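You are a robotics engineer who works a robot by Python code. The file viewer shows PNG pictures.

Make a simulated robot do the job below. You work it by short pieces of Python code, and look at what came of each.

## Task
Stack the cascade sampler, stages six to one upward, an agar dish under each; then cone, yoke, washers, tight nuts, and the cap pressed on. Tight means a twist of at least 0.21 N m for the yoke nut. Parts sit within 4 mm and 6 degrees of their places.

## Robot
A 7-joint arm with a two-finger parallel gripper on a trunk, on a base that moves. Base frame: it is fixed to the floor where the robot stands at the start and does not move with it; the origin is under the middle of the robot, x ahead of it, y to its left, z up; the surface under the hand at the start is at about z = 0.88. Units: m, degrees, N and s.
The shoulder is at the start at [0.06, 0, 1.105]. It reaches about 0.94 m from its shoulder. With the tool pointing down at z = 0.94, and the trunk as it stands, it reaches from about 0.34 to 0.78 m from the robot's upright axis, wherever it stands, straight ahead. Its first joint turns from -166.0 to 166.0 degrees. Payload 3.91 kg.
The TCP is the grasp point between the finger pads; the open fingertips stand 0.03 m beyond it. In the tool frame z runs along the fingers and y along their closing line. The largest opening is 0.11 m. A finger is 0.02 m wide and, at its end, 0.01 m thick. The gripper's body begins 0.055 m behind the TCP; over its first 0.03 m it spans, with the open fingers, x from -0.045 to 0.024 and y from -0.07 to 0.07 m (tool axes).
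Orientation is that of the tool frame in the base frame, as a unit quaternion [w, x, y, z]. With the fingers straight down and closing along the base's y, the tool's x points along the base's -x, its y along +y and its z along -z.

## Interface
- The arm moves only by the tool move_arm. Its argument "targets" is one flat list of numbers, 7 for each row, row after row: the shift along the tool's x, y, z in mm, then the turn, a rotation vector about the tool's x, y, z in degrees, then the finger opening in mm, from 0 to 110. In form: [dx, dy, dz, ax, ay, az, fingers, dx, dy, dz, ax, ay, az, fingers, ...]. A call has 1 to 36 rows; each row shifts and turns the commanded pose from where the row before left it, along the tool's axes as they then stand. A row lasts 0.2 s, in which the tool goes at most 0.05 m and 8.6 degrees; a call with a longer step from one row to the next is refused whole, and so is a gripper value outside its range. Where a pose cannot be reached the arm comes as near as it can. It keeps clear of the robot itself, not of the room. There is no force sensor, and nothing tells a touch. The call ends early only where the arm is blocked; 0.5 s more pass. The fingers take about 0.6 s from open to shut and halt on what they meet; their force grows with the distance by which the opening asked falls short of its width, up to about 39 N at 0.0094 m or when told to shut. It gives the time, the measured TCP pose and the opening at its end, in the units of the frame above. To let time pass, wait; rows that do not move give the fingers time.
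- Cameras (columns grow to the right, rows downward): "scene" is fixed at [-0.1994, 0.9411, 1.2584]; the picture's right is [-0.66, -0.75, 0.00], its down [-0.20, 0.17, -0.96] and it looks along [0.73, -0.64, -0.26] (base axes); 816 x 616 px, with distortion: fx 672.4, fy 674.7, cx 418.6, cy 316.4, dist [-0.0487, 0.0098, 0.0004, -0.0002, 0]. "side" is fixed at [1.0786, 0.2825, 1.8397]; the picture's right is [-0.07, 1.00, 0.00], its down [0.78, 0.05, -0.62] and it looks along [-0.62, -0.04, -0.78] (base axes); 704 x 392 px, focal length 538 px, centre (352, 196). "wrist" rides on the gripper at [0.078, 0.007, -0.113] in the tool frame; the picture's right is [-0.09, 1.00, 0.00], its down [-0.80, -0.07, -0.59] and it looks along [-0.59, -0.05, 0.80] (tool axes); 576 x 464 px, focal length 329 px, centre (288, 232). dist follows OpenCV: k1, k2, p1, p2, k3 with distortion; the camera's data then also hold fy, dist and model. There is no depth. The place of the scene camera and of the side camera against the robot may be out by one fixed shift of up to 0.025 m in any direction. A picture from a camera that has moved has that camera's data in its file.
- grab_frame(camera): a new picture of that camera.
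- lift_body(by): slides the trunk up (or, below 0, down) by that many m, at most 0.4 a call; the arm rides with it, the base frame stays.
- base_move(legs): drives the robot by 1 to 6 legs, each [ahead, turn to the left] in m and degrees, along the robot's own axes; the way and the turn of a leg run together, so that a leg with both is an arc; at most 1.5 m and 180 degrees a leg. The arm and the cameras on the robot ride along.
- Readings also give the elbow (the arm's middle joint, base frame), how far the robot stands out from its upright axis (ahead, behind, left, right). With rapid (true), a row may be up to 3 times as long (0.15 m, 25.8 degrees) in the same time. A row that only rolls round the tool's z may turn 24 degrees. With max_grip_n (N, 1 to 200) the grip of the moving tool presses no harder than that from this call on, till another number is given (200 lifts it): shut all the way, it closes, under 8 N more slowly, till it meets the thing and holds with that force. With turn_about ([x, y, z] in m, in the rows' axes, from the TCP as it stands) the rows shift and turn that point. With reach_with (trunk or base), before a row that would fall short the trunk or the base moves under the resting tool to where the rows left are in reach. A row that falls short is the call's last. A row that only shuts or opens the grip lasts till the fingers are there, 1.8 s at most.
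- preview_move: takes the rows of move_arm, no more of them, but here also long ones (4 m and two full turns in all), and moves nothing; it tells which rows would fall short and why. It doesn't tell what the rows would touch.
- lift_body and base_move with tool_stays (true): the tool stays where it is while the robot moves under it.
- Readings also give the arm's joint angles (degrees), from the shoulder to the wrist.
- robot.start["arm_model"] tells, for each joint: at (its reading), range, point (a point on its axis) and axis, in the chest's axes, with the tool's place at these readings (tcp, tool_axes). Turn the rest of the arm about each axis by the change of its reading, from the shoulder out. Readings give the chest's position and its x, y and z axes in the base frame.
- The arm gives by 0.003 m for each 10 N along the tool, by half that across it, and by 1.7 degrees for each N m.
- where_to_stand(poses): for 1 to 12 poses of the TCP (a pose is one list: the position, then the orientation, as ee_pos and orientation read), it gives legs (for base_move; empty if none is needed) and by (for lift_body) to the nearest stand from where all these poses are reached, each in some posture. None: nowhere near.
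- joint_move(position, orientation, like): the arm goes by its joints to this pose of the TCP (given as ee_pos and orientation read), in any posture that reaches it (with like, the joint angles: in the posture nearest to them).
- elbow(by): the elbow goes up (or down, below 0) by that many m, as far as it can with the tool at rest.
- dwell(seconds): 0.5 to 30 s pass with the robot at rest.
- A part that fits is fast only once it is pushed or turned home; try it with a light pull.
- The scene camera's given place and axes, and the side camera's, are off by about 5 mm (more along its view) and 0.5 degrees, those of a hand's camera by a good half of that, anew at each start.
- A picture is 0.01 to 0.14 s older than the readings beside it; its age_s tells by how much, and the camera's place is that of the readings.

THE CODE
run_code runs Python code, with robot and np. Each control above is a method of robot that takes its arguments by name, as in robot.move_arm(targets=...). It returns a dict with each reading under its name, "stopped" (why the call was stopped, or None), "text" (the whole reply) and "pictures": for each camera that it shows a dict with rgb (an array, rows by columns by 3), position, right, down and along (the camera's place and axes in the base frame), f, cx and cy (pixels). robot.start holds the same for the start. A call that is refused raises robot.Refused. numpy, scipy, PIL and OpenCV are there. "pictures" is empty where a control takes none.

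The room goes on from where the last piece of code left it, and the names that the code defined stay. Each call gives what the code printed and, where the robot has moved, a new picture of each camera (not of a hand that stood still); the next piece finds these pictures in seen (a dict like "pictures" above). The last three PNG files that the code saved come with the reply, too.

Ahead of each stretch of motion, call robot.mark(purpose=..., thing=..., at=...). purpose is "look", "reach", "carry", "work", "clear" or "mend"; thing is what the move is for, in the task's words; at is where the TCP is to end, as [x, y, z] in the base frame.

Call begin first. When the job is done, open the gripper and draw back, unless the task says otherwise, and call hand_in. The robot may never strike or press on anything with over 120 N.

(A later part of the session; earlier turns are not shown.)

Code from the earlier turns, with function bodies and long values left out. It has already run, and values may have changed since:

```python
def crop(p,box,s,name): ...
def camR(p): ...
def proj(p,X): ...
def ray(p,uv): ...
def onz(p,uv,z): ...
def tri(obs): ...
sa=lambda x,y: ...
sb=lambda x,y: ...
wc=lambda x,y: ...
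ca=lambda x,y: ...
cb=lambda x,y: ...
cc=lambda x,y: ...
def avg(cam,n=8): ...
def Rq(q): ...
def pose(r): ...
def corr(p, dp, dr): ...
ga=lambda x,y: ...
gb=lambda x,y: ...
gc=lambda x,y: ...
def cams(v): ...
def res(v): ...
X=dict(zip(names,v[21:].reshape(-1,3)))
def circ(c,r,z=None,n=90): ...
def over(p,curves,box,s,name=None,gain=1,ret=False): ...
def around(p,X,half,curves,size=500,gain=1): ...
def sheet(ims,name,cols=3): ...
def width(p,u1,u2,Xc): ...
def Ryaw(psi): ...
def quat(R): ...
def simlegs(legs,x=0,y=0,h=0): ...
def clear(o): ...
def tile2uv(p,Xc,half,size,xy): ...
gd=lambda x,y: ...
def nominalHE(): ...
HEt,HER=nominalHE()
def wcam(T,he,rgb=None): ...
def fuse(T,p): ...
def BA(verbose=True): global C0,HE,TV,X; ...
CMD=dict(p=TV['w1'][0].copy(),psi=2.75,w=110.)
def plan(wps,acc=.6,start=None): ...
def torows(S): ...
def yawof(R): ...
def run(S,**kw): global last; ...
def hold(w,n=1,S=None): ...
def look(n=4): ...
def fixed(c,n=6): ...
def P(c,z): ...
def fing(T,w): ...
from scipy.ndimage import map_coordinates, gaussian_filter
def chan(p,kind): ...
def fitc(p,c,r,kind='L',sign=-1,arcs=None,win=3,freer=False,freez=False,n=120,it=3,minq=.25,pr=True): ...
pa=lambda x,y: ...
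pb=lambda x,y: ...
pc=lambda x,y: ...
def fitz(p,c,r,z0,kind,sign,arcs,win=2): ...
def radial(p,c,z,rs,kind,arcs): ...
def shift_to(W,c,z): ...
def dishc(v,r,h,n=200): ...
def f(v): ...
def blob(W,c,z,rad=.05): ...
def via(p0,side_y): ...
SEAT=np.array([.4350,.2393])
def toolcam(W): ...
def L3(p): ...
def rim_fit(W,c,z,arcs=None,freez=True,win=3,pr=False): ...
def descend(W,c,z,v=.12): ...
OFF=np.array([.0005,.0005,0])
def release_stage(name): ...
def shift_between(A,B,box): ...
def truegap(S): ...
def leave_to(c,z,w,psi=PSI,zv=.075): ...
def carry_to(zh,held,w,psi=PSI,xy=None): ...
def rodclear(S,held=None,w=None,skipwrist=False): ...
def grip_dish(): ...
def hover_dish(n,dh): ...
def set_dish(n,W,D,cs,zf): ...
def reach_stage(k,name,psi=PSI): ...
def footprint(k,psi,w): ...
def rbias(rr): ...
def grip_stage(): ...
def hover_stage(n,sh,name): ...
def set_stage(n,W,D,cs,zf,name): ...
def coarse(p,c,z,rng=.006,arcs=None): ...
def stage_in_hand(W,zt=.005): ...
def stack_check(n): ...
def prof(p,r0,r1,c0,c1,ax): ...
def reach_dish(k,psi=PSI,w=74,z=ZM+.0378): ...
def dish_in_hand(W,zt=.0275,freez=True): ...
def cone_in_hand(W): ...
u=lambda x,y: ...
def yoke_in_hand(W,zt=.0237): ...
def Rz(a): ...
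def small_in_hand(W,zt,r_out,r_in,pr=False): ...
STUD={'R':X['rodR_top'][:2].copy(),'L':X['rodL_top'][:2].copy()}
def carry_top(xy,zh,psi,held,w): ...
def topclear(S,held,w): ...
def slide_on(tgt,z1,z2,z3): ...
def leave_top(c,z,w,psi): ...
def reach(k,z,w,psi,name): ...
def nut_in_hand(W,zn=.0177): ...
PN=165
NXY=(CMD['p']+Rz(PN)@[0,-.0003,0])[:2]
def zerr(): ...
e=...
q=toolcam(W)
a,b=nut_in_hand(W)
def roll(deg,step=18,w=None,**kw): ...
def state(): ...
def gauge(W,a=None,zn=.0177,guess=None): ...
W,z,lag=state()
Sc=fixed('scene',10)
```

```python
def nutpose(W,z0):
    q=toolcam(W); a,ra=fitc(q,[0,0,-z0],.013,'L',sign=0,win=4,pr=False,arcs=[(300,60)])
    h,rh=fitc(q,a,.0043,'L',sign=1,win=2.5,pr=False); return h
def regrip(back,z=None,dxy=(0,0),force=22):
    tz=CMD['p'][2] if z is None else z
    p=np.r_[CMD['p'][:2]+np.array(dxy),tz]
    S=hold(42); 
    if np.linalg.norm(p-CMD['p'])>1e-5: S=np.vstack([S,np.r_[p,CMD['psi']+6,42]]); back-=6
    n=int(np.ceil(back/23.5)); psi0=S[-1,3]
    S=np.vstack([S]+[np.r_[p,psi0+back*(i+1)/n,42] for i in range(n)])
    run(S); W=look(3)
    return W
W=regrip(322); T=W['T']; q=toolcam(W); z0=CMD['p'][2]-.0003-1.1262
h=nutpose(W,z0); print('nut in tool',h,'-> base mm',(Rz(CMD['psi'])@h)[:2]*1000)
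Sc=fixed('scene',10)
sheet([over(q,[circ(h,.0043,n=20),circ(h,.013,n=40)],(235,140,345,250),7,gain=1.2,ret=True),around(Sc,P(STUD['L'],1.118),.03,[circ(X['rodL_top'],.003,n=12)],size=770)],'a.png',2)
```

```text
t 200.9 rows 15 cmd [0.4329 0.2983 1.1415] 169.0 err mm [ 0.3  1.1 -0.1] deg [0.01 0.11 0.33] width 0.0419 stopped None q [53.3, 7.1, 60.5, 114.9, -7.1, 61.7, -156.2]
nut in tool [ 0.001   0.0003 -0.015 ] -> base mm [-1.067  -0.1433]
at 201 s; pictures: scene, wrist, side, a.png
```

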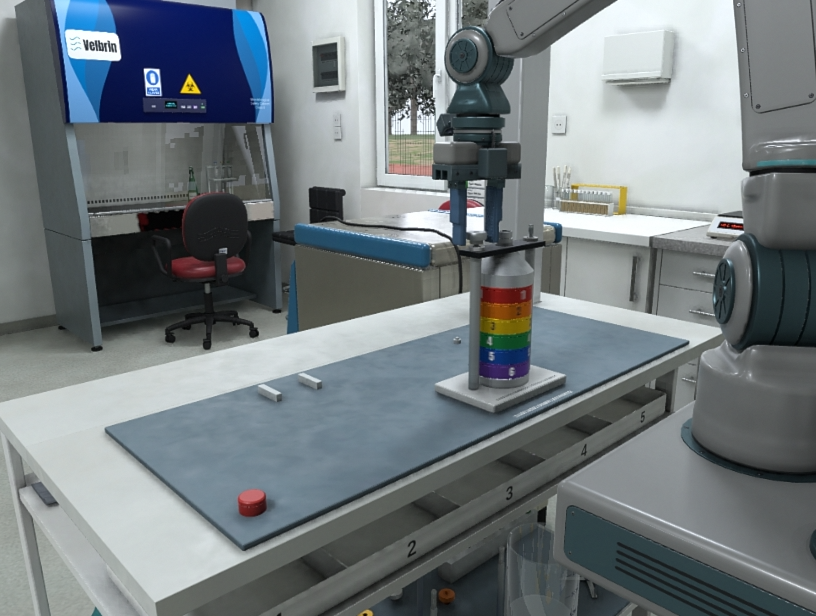

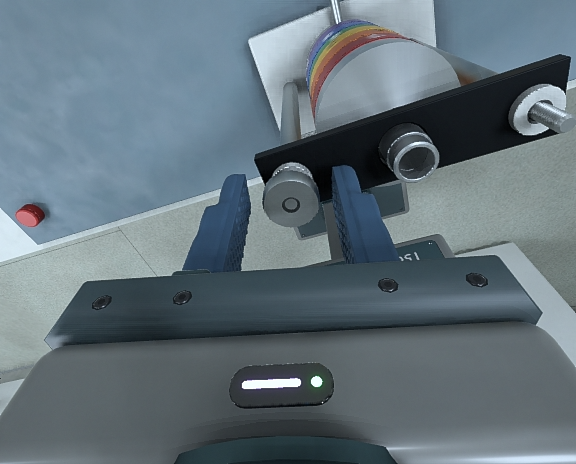

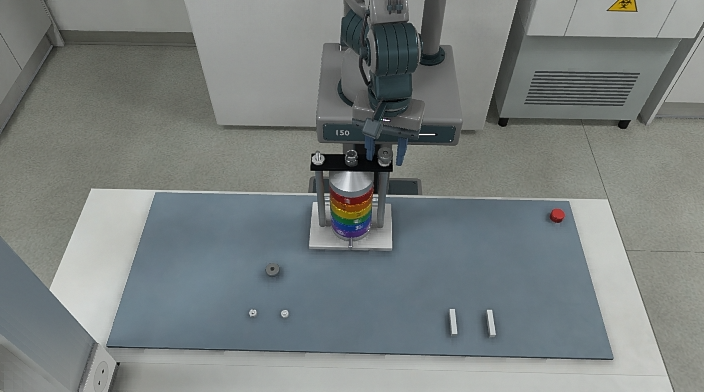

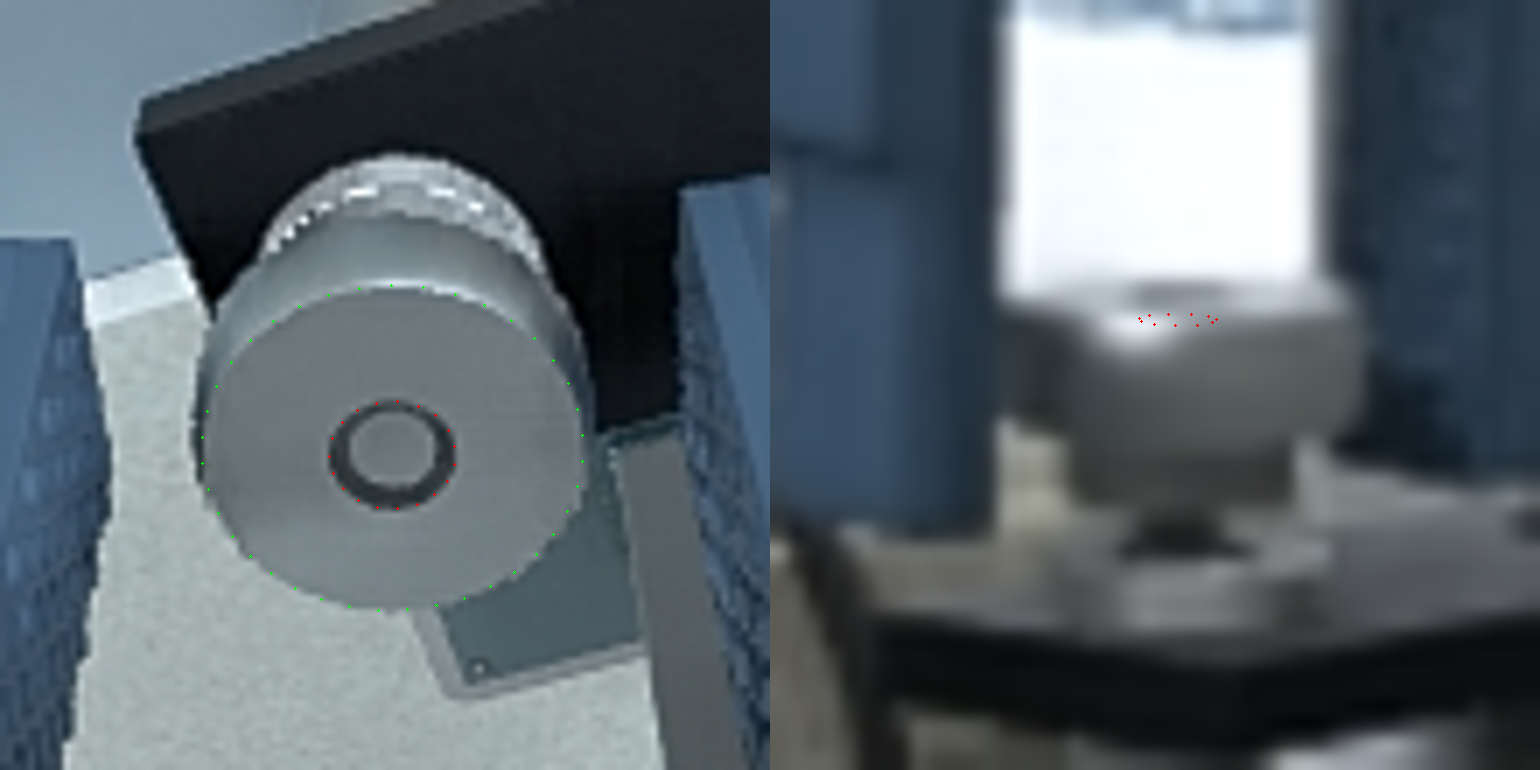

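```python
def close_on(dxy=(0,0),force=22):
    if np.linalg.norm(dxy)>2e-4:
        S=np.array([np.r_[CMD['p']+np.r_[dxy,0],CMD['psi'],42]]); run(hold(0,1,S),max_grip_n=force)
    else: run(hold(0),max_grip_n=force)
    assert .024<last['width']<.030
def gauge2(W,z0):
    h=nutpose(W,z0); return gauge(W,h),h
def show(W):
    Sc=fixed('scene',10)
    return [over(toolcam(W),[],(235,140,345,250),5.5,gain=1.2,ret=True),around(Sc,P(CMD['p'],1.116),.028,[],size=605)]
close_on((-.0007,-.0001)); state()
roll(320,step=22); W,z,lag=state(); print(gauge2(W,.0155))
W=regrip(320); print(gauge2(W,.0163)); sheet(show(W),'a.png',2)
```

```text
t 202.2 rows 2 cmd [0.4322 0.2982 1.1415] 169.0 err mm [ 0.5  0.7 -0.3] deg [-0.01 -0.11 -0.02] width 0.0268 stopped None q [53.3, 7.0, 60.4, 115.1, -6.9, 61.6, -156.0]
   z 1.1413 lag deg -0.07 (cam -0.11 ) xy [-0.5755  1.2554]
t 206.3 rows 16 cmd [0.4322 0.2982 1.1415] -151.0 err mm [-0.8  0.7 -1.1] deg [ 0.03 -0.11 -0.18] width 0.0268 stopped None q [22.9, 4.1, 27.3, 115.2, -2.1, 61.1, 159.2]
   z 1.1398 lag deg -0.2 (cam -0.22 ) xy [-1.4083  0.4836]
(0.3, array([ 0.0005, -0.    , -0.0155]))
t 210.6 rows 15 cmd [0.4322 0.2982 1.1415] 169.0 err mm [ 1.   0.3 -1.1] deg [-0.22  0.14 -0.14] width 0.0417 stopped None q [38.1, 5.1, 43.6, 115.0, -4.3, 61.5, -158.6]
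(0.3, array([ 0.0003,  0.0002, -0.0163]))
at 211 s; pictures: scene, wrist, side, a.png
```

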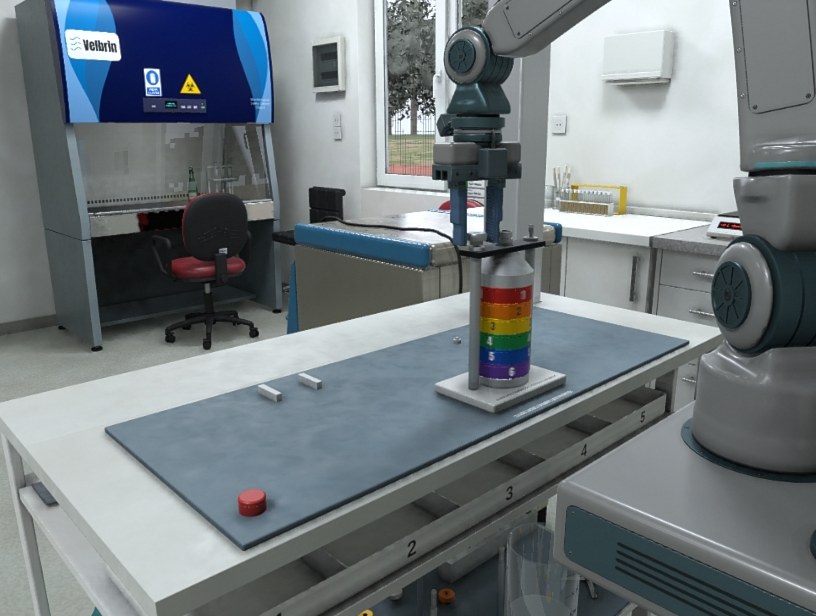

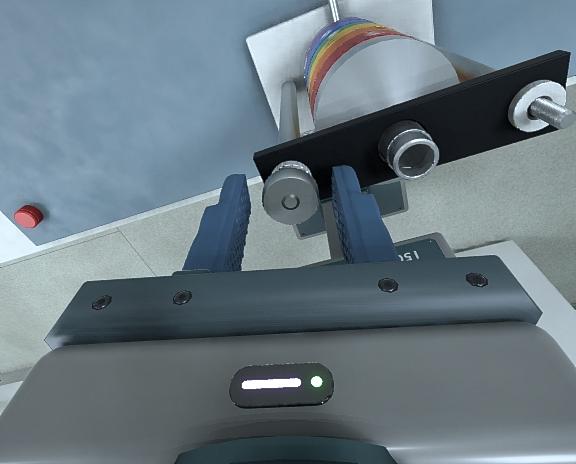

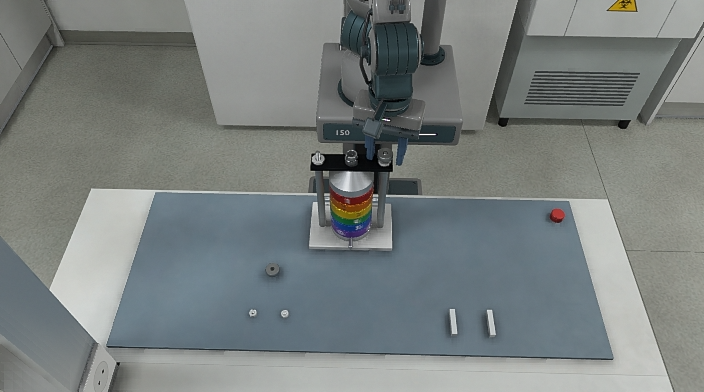

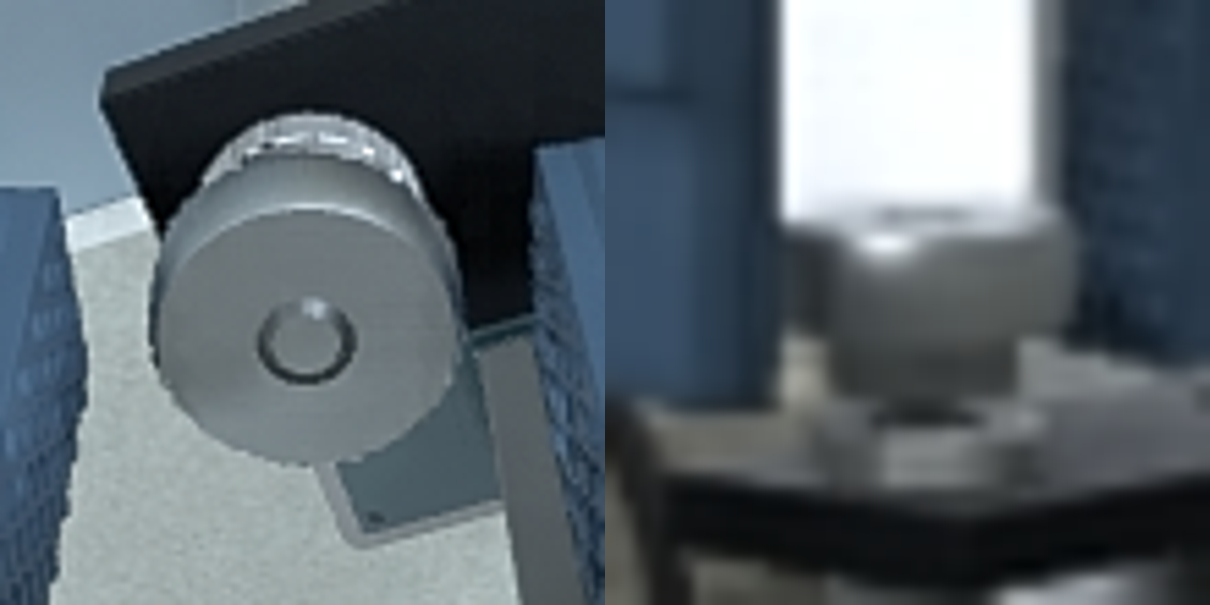

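```python
import inspect
robot.mark(purpose="work",thing="yoke nut",at=L3(CMD['p']))
close_on()
W0,z0,l0=state()
roll(290,step=22)
W1,z1,l1=state()
print(gauge2(W1,.0172))
sheet(show(W1),'/tmp/a.png') if False else None
ims=show(W1)
from PIL import Image
def save(ims,fn='/tmp/a.png'):
    ims=[np.asarray(i) for i in ims]; h=max(i.shape[0] for i in ims)
    Image.fromarray(np.hstack([np.pad(i,((0,h-i.shape[0]),(0,0),(0,0))) for i in ims]).astype(np.uint8)).save(fn)
save(ims)
```

```text
t 212.0 rows 1 cmd [0.4322 0.2982 1.1415] 169.0 err mm [ 1.1  0.  -0.6] deg [ 0.    0.   -0.25] width 0.0262 stopped None q [38.3, 4.9, 43.6, 115.1, -3.8, 61.3, -159.1]
   z 1.1409 lag deg -0.19 (cam -0.12 ) xy [-0.2712  0.513 ]
t 215.9 rows 15 cmd [0.4322 0.2982 1.1415] -121.0 err mm [ 1.   0.3 -1.6] deg [ 0.16 -0.04  0.18] width 0.0264 stopped None q [17.3, 4.0, 21.3, 115.2, -1.5, 61.2, 128.2]
   z 1.1399 lag deg 0.2 (cam 0.22 ) xy [0.1066 0.2831]
(0.7, array([ 0.0012, -0.0001, -0.0172]))
at 216 s; pictures: scene, wrist, side, a.png
```

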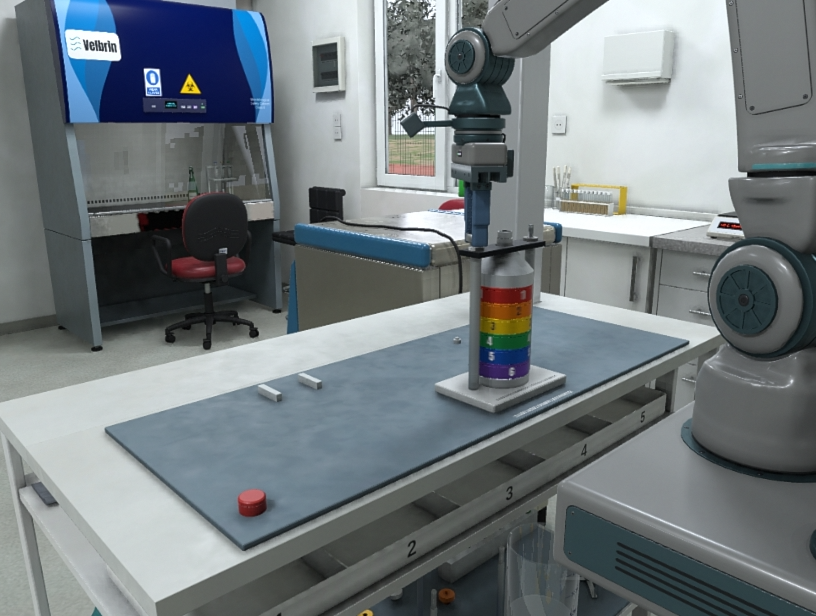

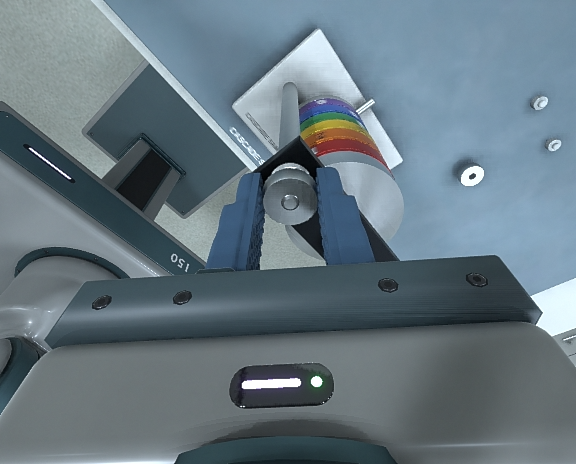

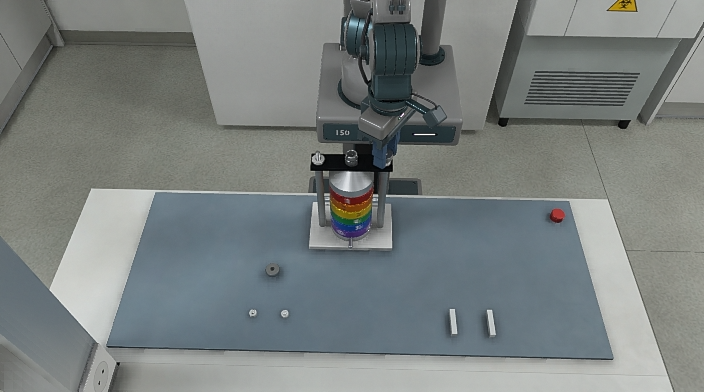

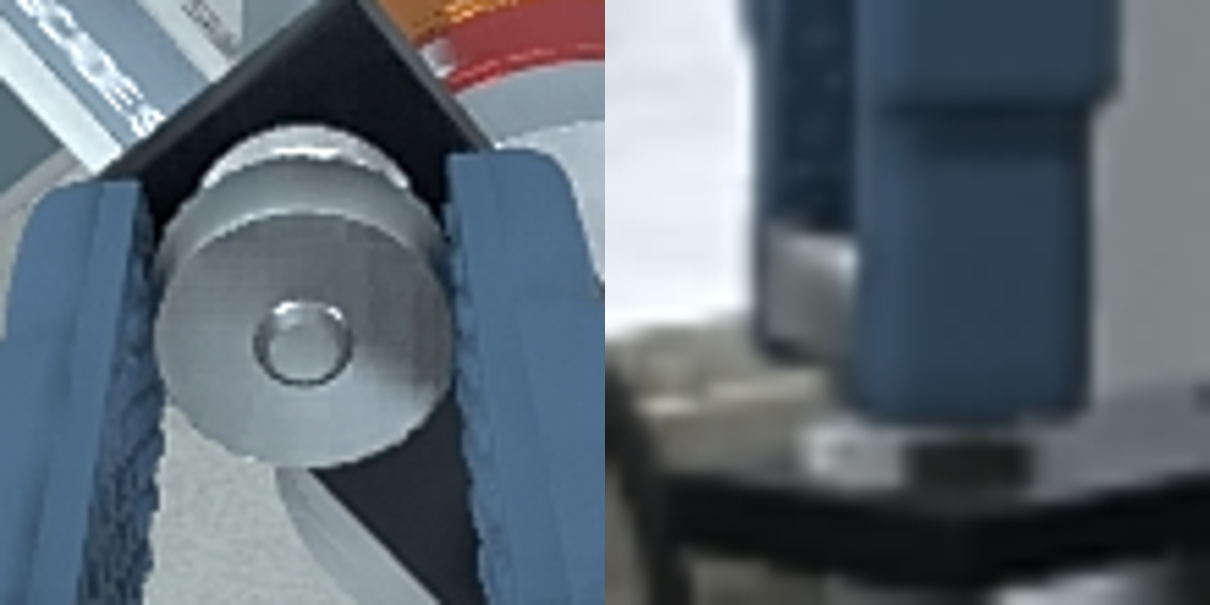

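```python
roll(34,step=18)
W1,z1,l1=state()
W=regrip(324,z=1.1407)
print(gauge2(W,.0165))
save(show(W))
```

```text
t 216.8 rows 2 cmd [0.4322 0.2982 1.1415] -155.0 err mm [ 0.7  0.1 -1.9] deg [0.11 0.02 0.18] width 0.0264 stopped None q [15.3, 3.9, 19.2, 115.2, -1.3, 61.1, 162.0]
   z 1.1399 lag deg 0.24 (cam 0.3 ) xy [-0.2654  0.0624]
t 221.3 rows 16 cmd [0.4322 0.2982 1.1407] 169.0 err mm [ 1.   0.2 -1. ] deg [ 0.03  0.34 -0.25] width 0.0426 stopped None q [24.1, 4.5, 28.7, 114.9, -2.4, 61.5, -160.5]
(0.8, array([ 0.0006,  0.0004, -0.0165]))
at 221 s; pictures: scene, wrist, side, a.png
```

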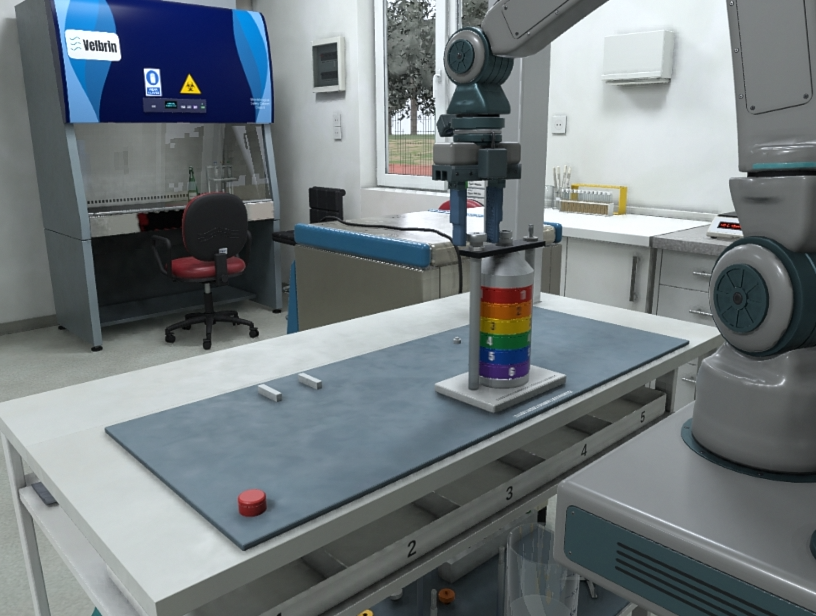

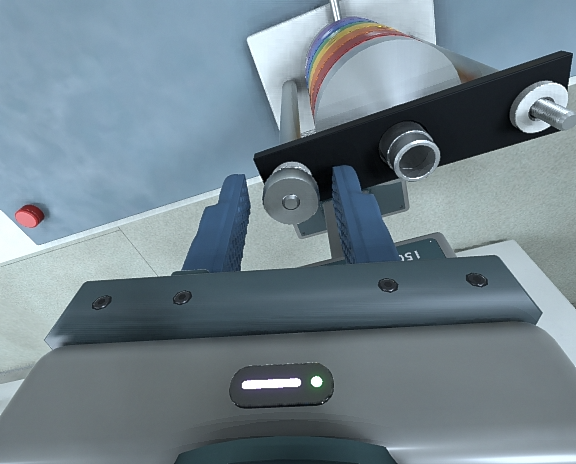

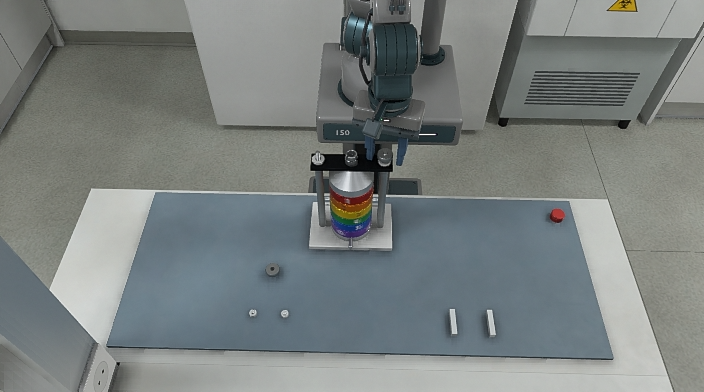

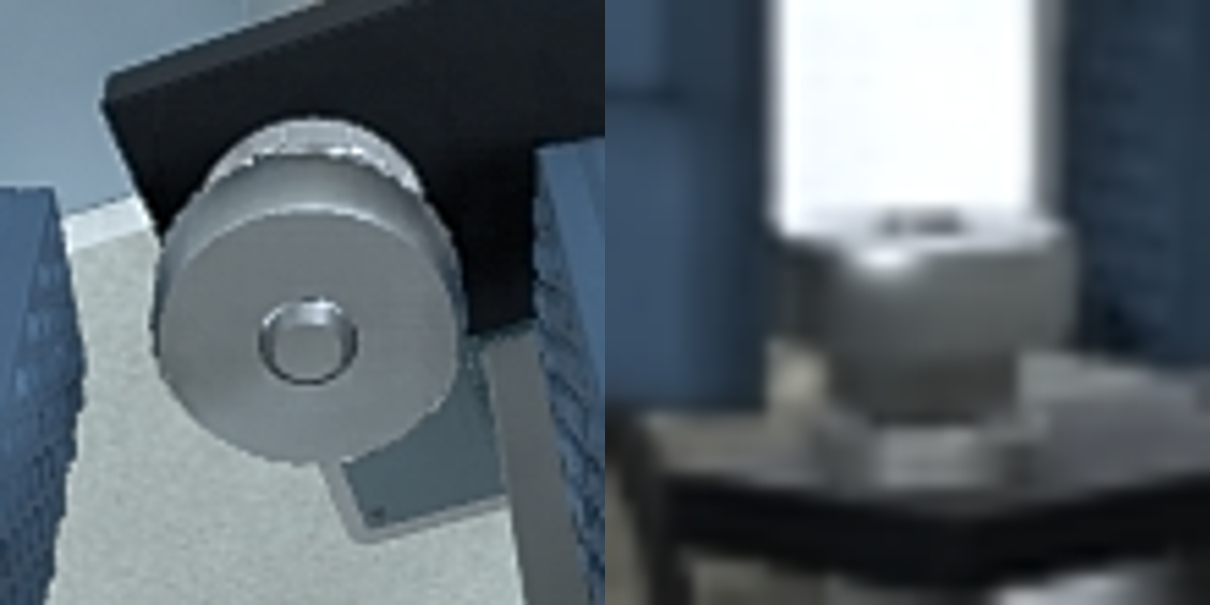

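```python
close_on(force=16)
W0,z0,l0=state()
TOT=962
for i in range(3):
    roll(108,step=22); TOT+=108
    W1,z1,l1=state(); print(TOT,gauge2(W1,.0168))
    if l1>.45: break
save(show(W1))
```

```text
t 222.9 rows 1 cmd [0.4322 0.2982 1.1407] 169.0 err mm [ 0.9 -0.1 -1.2] deg [ 0.03  0.34 -0.25] width 0.027 stopped None q [24.1, 4.5, 28.6, 114.9, -2.4, 61.5, -160.5]
   z 1.1395 lag deg -0.26 (cam -0.27 ) xy [-0.0434 -0.2585]
t 224.9 rows 6 cmd [0.4322 0.2982 1.1407] 61.0 err mm [ 0.4 -0.3 -1.5] deg [-0.06  0.1  -0.07] width 0.0268 stopped None q [17.8, 4.1, 21.9, 115.1, -1.8, 61.3, -53.4]
   z 1.139 lag deg -0.0 (cam 0.07 ) xy [-0.3043  0.4069]
1070 (1.0, array([ 0.001 ,  0.    , -0.0168]))
t 226.5 rows 6 cmd [0.4322 0.2982 1.1407] -47.0 err mm [ 0.4  0.1 -1.2] deg [-0.12  0.3  -0.13] width 0.0268 stopped None q [12.0, 3.9, 15.8, 115.1, -1.3, 61.3, 54.2]
   z 1.1393 lag deg -0.11 (cam -0.08 ) xy [ 0.2979 -0.3495]
1178 (1.2, array([ 0.0003,  0.    , -0.0168]))
t 228.1 rows 6 cmd [0.4322 0.2982 1.1407] -155.0 err mm [ 0.7  0.1 -1.1] deg [-0.07  0.34 -0.04] width 0.0267 stopped None q [6.5, 3.9, 10.1, 115.0, -0.8, 61.4, 161.7]
   z 1.1399 lag deg -0.05 (cam -0.05 ) xy [-0.3007  0.1977]
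1286 (-4.0, array([ 0.0006, -0.0001, -0.0168]))
at 228 s; pictures: scene, wrist, side, a.png
```

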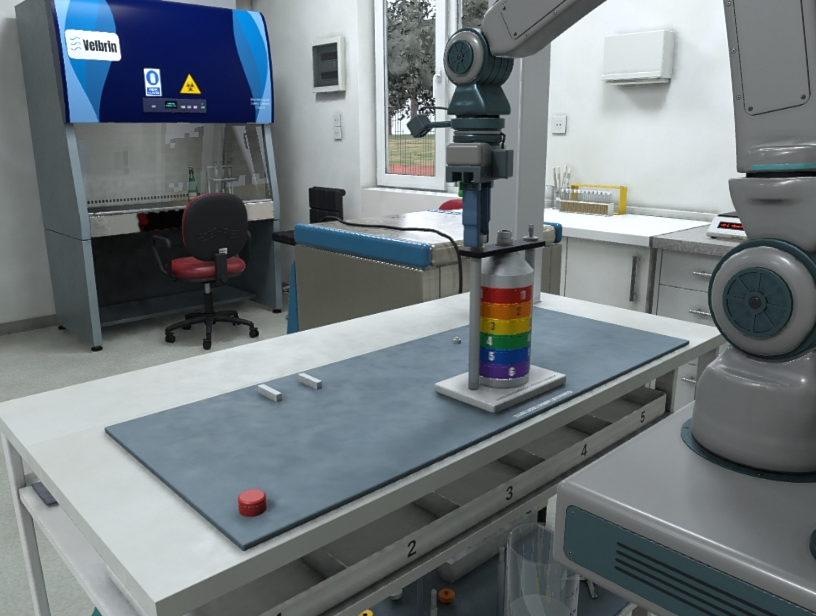

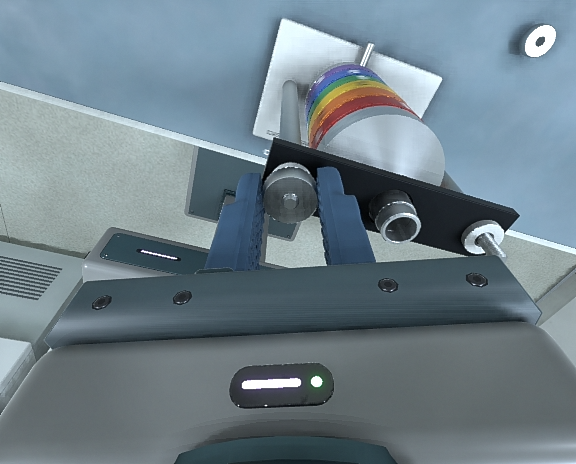

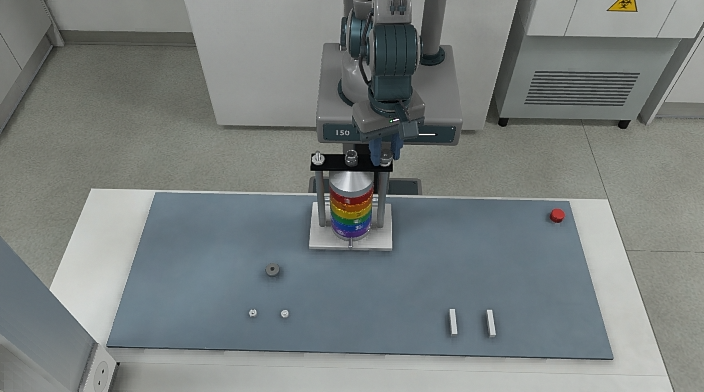

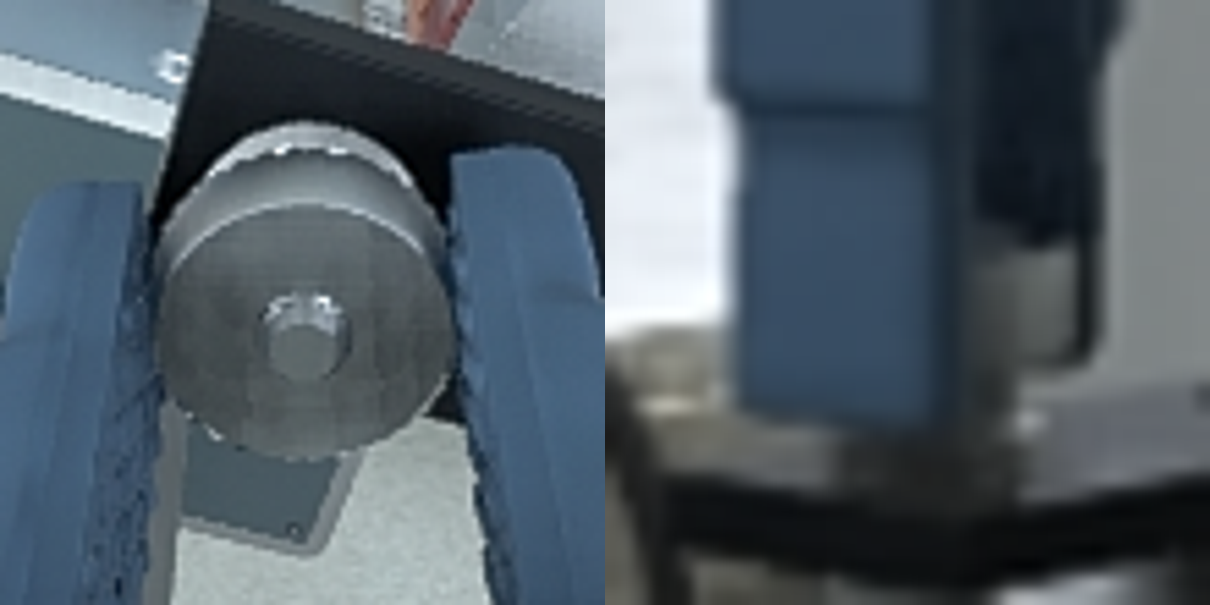

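```python
Wprev=W
W=regrip(324,z=1.140)
print(gauge2(W,.0168), W['T'][0])
Sc=fixed('scene',16)
save([over(toolcam(Wprev),[],(245,150,335,240),6.5,gain=1.2,ret=True),over(toolcam(W),[],(245,150,335,240),6.5,gain=1.2,ret=True),around(Sc,P(CMD['p'],1.11),.022,[],size=585)])
```

```text
t 232.7 rows 16 cmd [0.4322 0.2982 1.14  ] 169.0 err mm [ 0.6  0.  -0.9] deg [ 0.35  0.08 -0.02] width 0.0421 stopped None q [16.4, 4.0, 20.3, 115.2, -1.4, 61.0, -161.7]
(0.9, array([ 0.0002,  0.0001, -0.0168])) [0.4316 0.2986 1.1396]
at 233 s; pictures: scene, wrist, side, a.png
```

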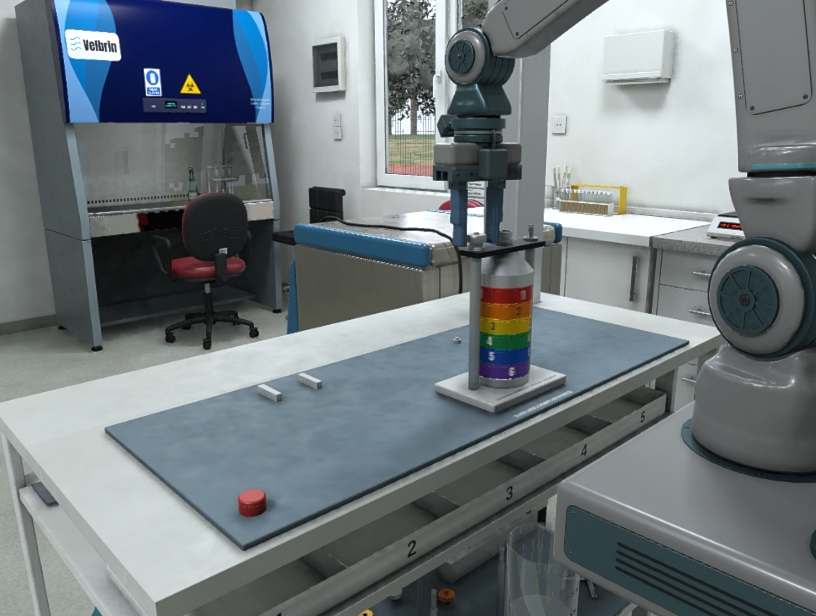

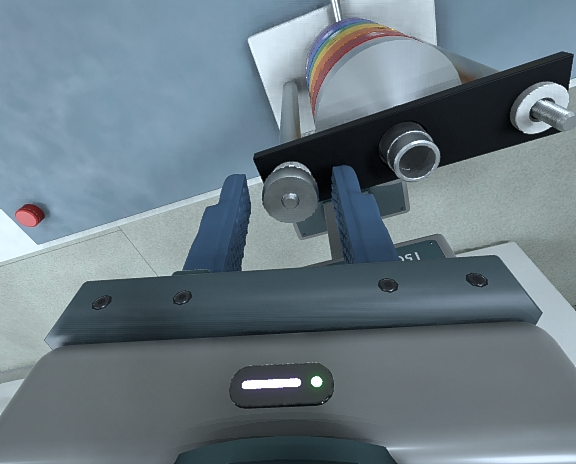

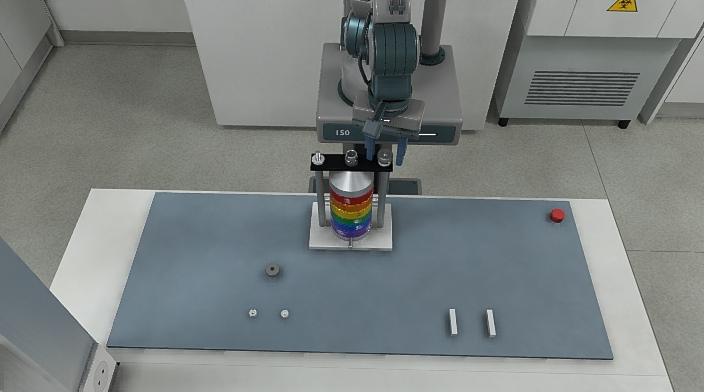

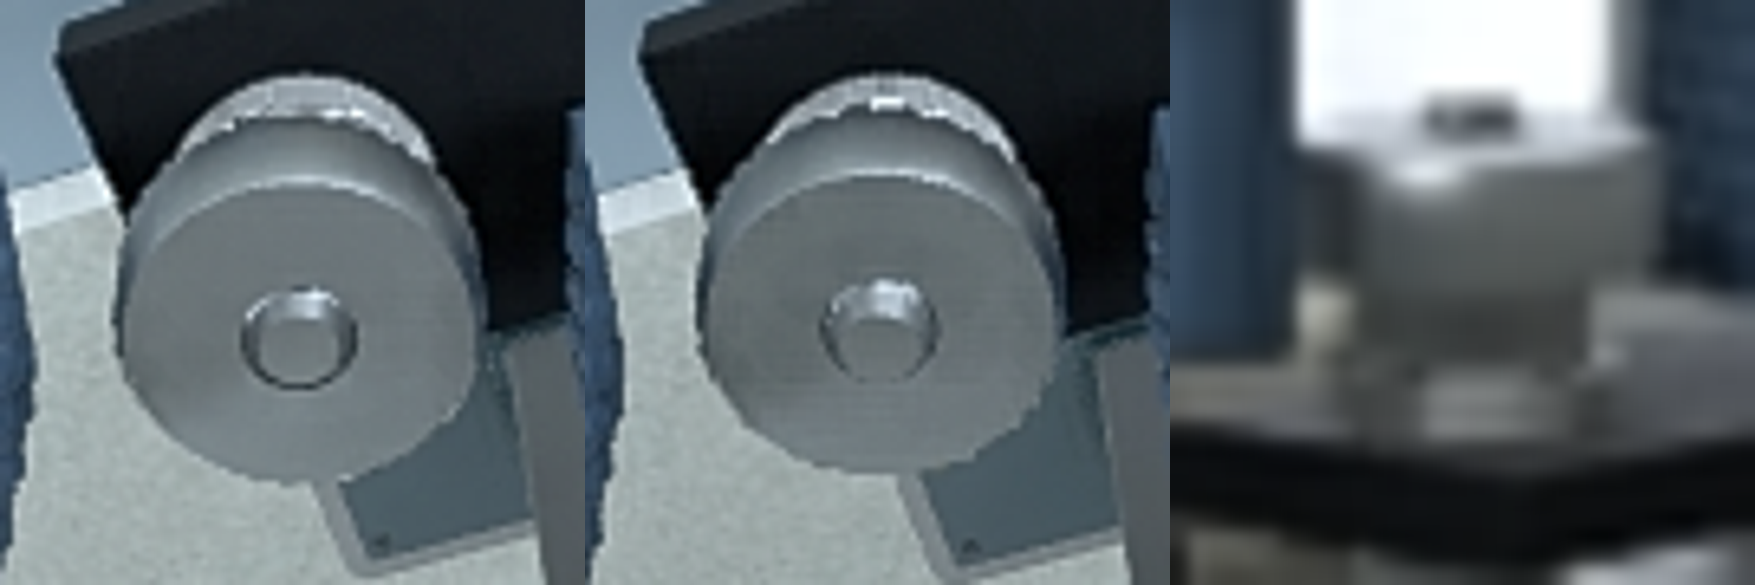

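```python
close_on(force=18)
W0,z0,l0=state()
for i in range(4):
    roll(81,step=21); TOT+=81
    W1,z1,l1=state(); print(TOT)
    if l1>.42: break
save(show(W1))
```

```text
t 234.4 rows 1 cmd [0.4322 0.2982 1.14  ] 169.0 err mm [ 0.3 -0.4 -0.8] deg [ 0.24  0.09 -0.02] width 0.0269 stopped None q [16.4, 4.0, 20.3, 115.2, -1.4, 61.1, -161.7]
   z 1.1395 lag deg -0.03 (cam -0.04 ) xy [-0.7182  0.1959]
t 236.4 rows 5 cmd [0.4322 0.2982 1.14  ] 88.0 err mm [ 0.2 -0.4 -1.1] deg [ 0.16 -0.   -0.27] width 0.0269 stopped None q [12.4, 3.8, 16.1, 115.4, -1.1, 60.8, -80.8]
   z 1.139 lag deg -0.21 (cam -0.16 ) xy [-0.4847  0.4307]
1367
t 237.8 rows 5 cmd [0.4322 0.2982 1.14  ] 7.0 err mm [0.6 2.  0.6] deg [-0.01  0.11  0.11] width 0.0275 stopped None q [8.5, 3.9, 12.2, 115.1, -1.0, 61.2, -0.2]
   z 1.14 lag deg 0.07 (cam 0.04 ) xy [-0.0695  1.8181]
1448
t 239.8 rows 5 cmd [0.4322 0.2982 1.14  ] -74.0 err mm [0.1 0.3 2.7] deg [-0.02  0.16 -0.06] width 0.0271 stopped None q [4.8, 3.8, 8.3, 114.9, -0.6, 61.5, 80.5]
   z 1.1419 lag deg -0.01 (cam 0.04 ) xy [-0.8275  0.6018]
1529
t 241.2 rows 5 cmd [0.4322 0.2982 1.14  ] -155.0 err mm [1.2 1.8 1.4] deg [-0.09 -0.14  0.29] width 0.0271 stopped None q [1.0, 3.8, 4.4, 115.1, -0.4, 61.0, 160.9]
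   z 1.1403 lag deg 0.32 (cam 0.34 ) xy [-0.252   0.8264]
1610
at 241 s; pictures: scene, wrist, side, a.png
```

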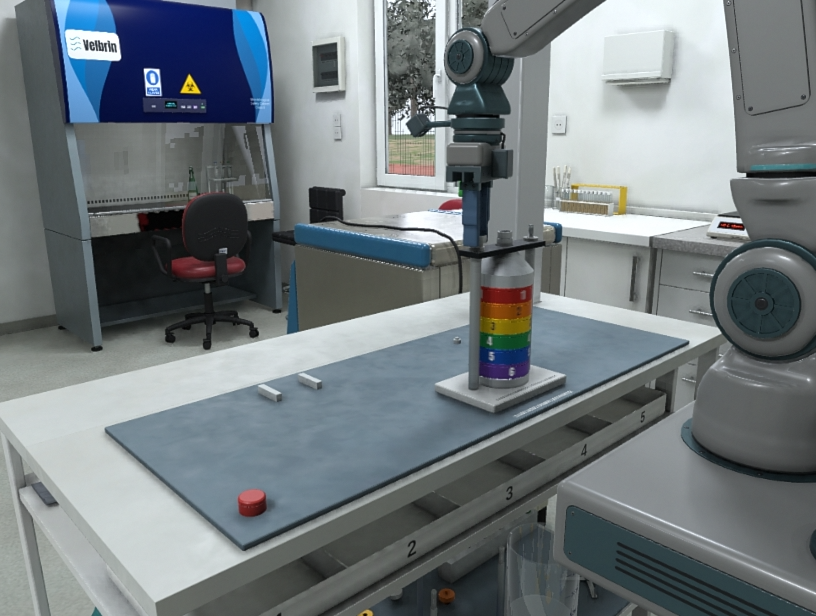

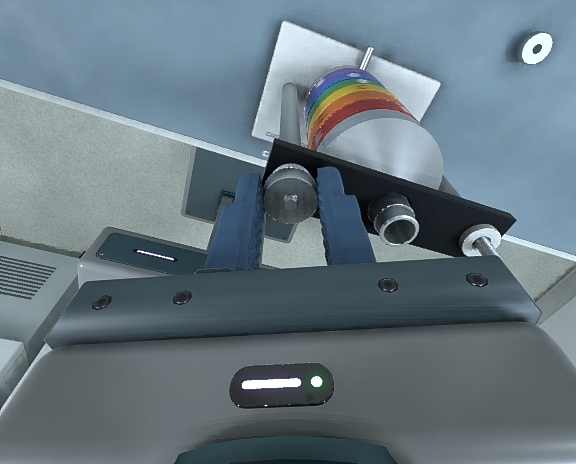

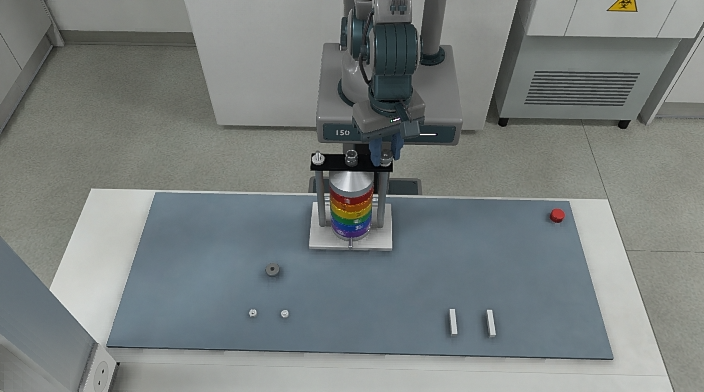

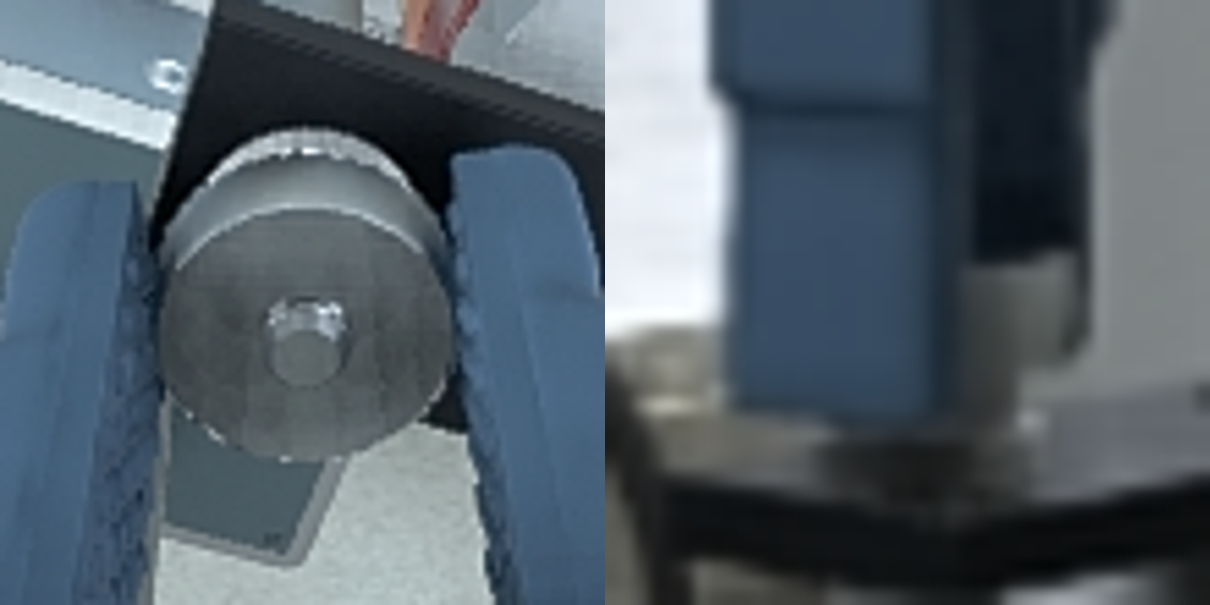

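```python
Sref=fixed('scene',8); Dref=fixed('side',8)
W=regrip(94,z=1.1395)
print(nutpose(W,.0168), W['T'][0]); Wa=W
_=state()
close_on(force=39)
W0,z0,l0=state()
for i in range(2):
    roll(12); W1,z1,l1=state()
save([over(toolcam(Wa),[],(245,150,335,240),6.5,gain=1.2,ret=True),over(toolcam(W0),[],(245,150,335,240),6.5,gain=1.2,ret=True),over(toolcam(W1),[],(245,150,335,240),6.5,gain=1.2,ret=True)])
```

```text
t 243.1 rows 6 cmd [0.4322 0.2982 1.1395] -61.0 err mm [1.5 0.6 0.6] deg [ 0.14 -0.22  0.07] width 0.0419 stopped None q [4.1, 3.7, 7.5, 115.3, -0.4, 60.8, 67.1]
[-0.0003  0.0004 -0.0168] [0.4329 0.299  1.14  ]
   z 1.14 lag deg 0.16 (cam 0.24 ) xy [0.6673 0.8071]
t 244.0 rows 1 cmd [0.4322 0.2982 1.1395] -61.0 err mm [0.3 1.3 0.4] deg [ 0.04 -0.16  0.23] width 0.026 stopped None q [4.0, 3.7, 7.5, 115.4, -0.4, 60.8, 67.2]
   z 1.1399 lag deg 0.2 (cam 0.17 ) xy [-0.1594  0.9066]
t 244.6 rows 1 cmd [0.4322 0.2982 1.1395] -73.0 err mm [0.5 1.6 0.3] deg [ 0.02 -0.16  0.98] width 0.0264 stopped None q [3.5, 3.8, 7.0, 115.3, -0.5, 60.9, 78.4]
   z 1.1396 lag deg 0.98 (cam 0.98 ) xy [0.2352 1.2409]
t 245.1 rows 1 cmd [0.4322 0.2982 1.1395] -85.0 err mm [0.6 1.7 0.3] deg [0.   0.   0.84] width 0.0269 stopped None q [2.9, 3.7, 6.4, 115.3, -0.5, 60.9, 90.6]
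   z 1.1392 lag deg 0.83 (cam 0.83 ) xy [-0.1651  1.0774]
at 245 s; pictures: scene, wrist, side, a.png
```

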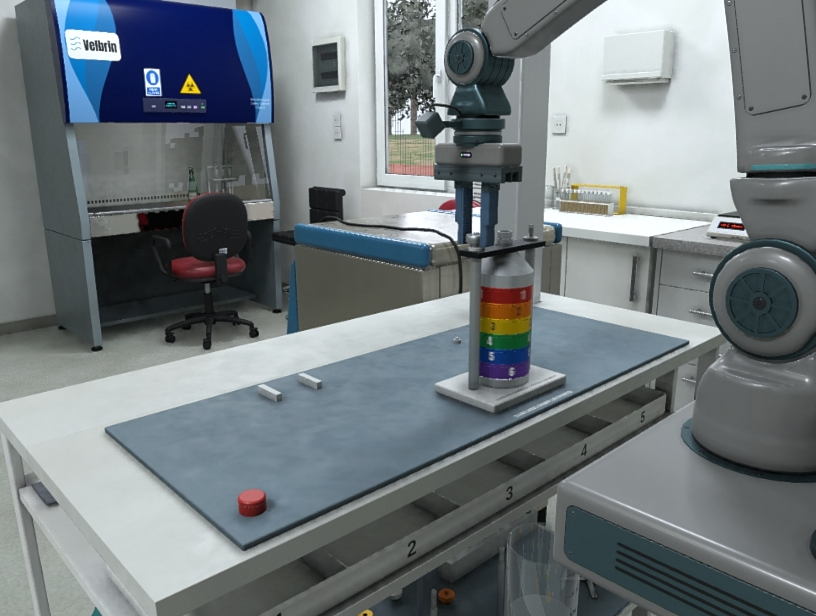

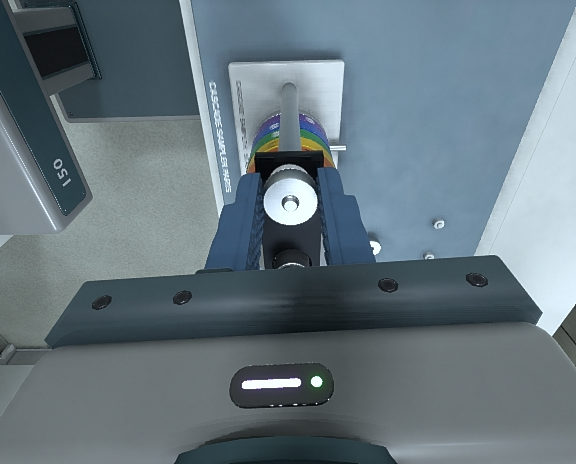

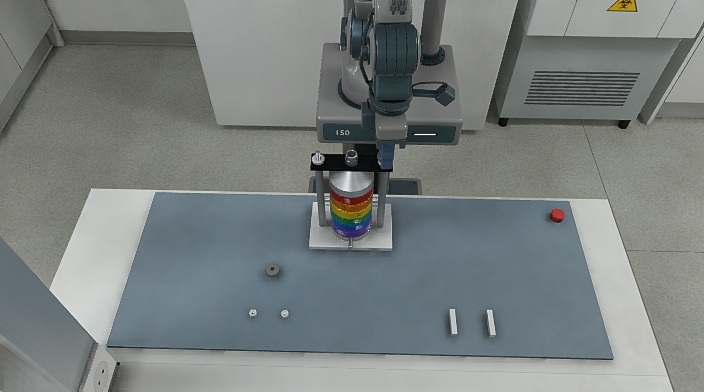

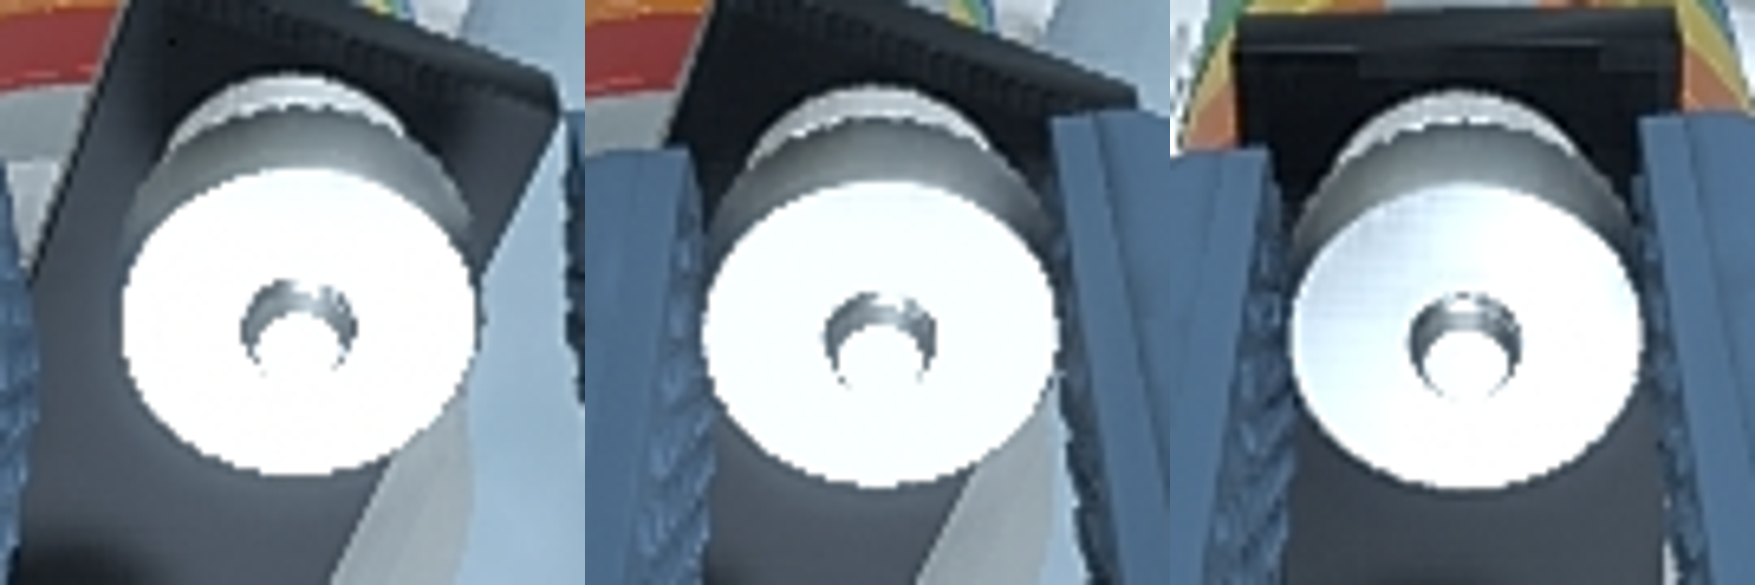

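```python
Sc=fixed('scene',16); Sd=fixed('side',16)
d=np.abs(Sc['rgb'].astype(float)-Sref['rgb'].astype(float)).mean(2)
import cv2
a=cv2.resize(np.clip(d[215:425,420:590]*8,0,255).astype(np.uint8),None,fx=3.5,fy=3.5,interpolation=cv2.INTER_NEAREST)
b=cv2.resize(Sc['rgb'][215:425,420:590].astype(np.uint8),None,fx=3.5,fy=3.5,interpolation=cv2.INTER_CUBIC)
save([np.dstack([a]*3),b,around(Sc,P(SEAT,1.105),.085,[],size=700)])
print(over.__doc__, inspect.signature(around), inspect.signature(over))
print(X['nutR'],OFF)
```

```text
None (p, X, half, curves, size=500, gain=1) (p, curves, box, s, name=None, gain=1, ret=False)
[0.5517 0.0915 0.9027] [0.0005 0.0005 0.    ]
at 245 s; pictures: a.png
```

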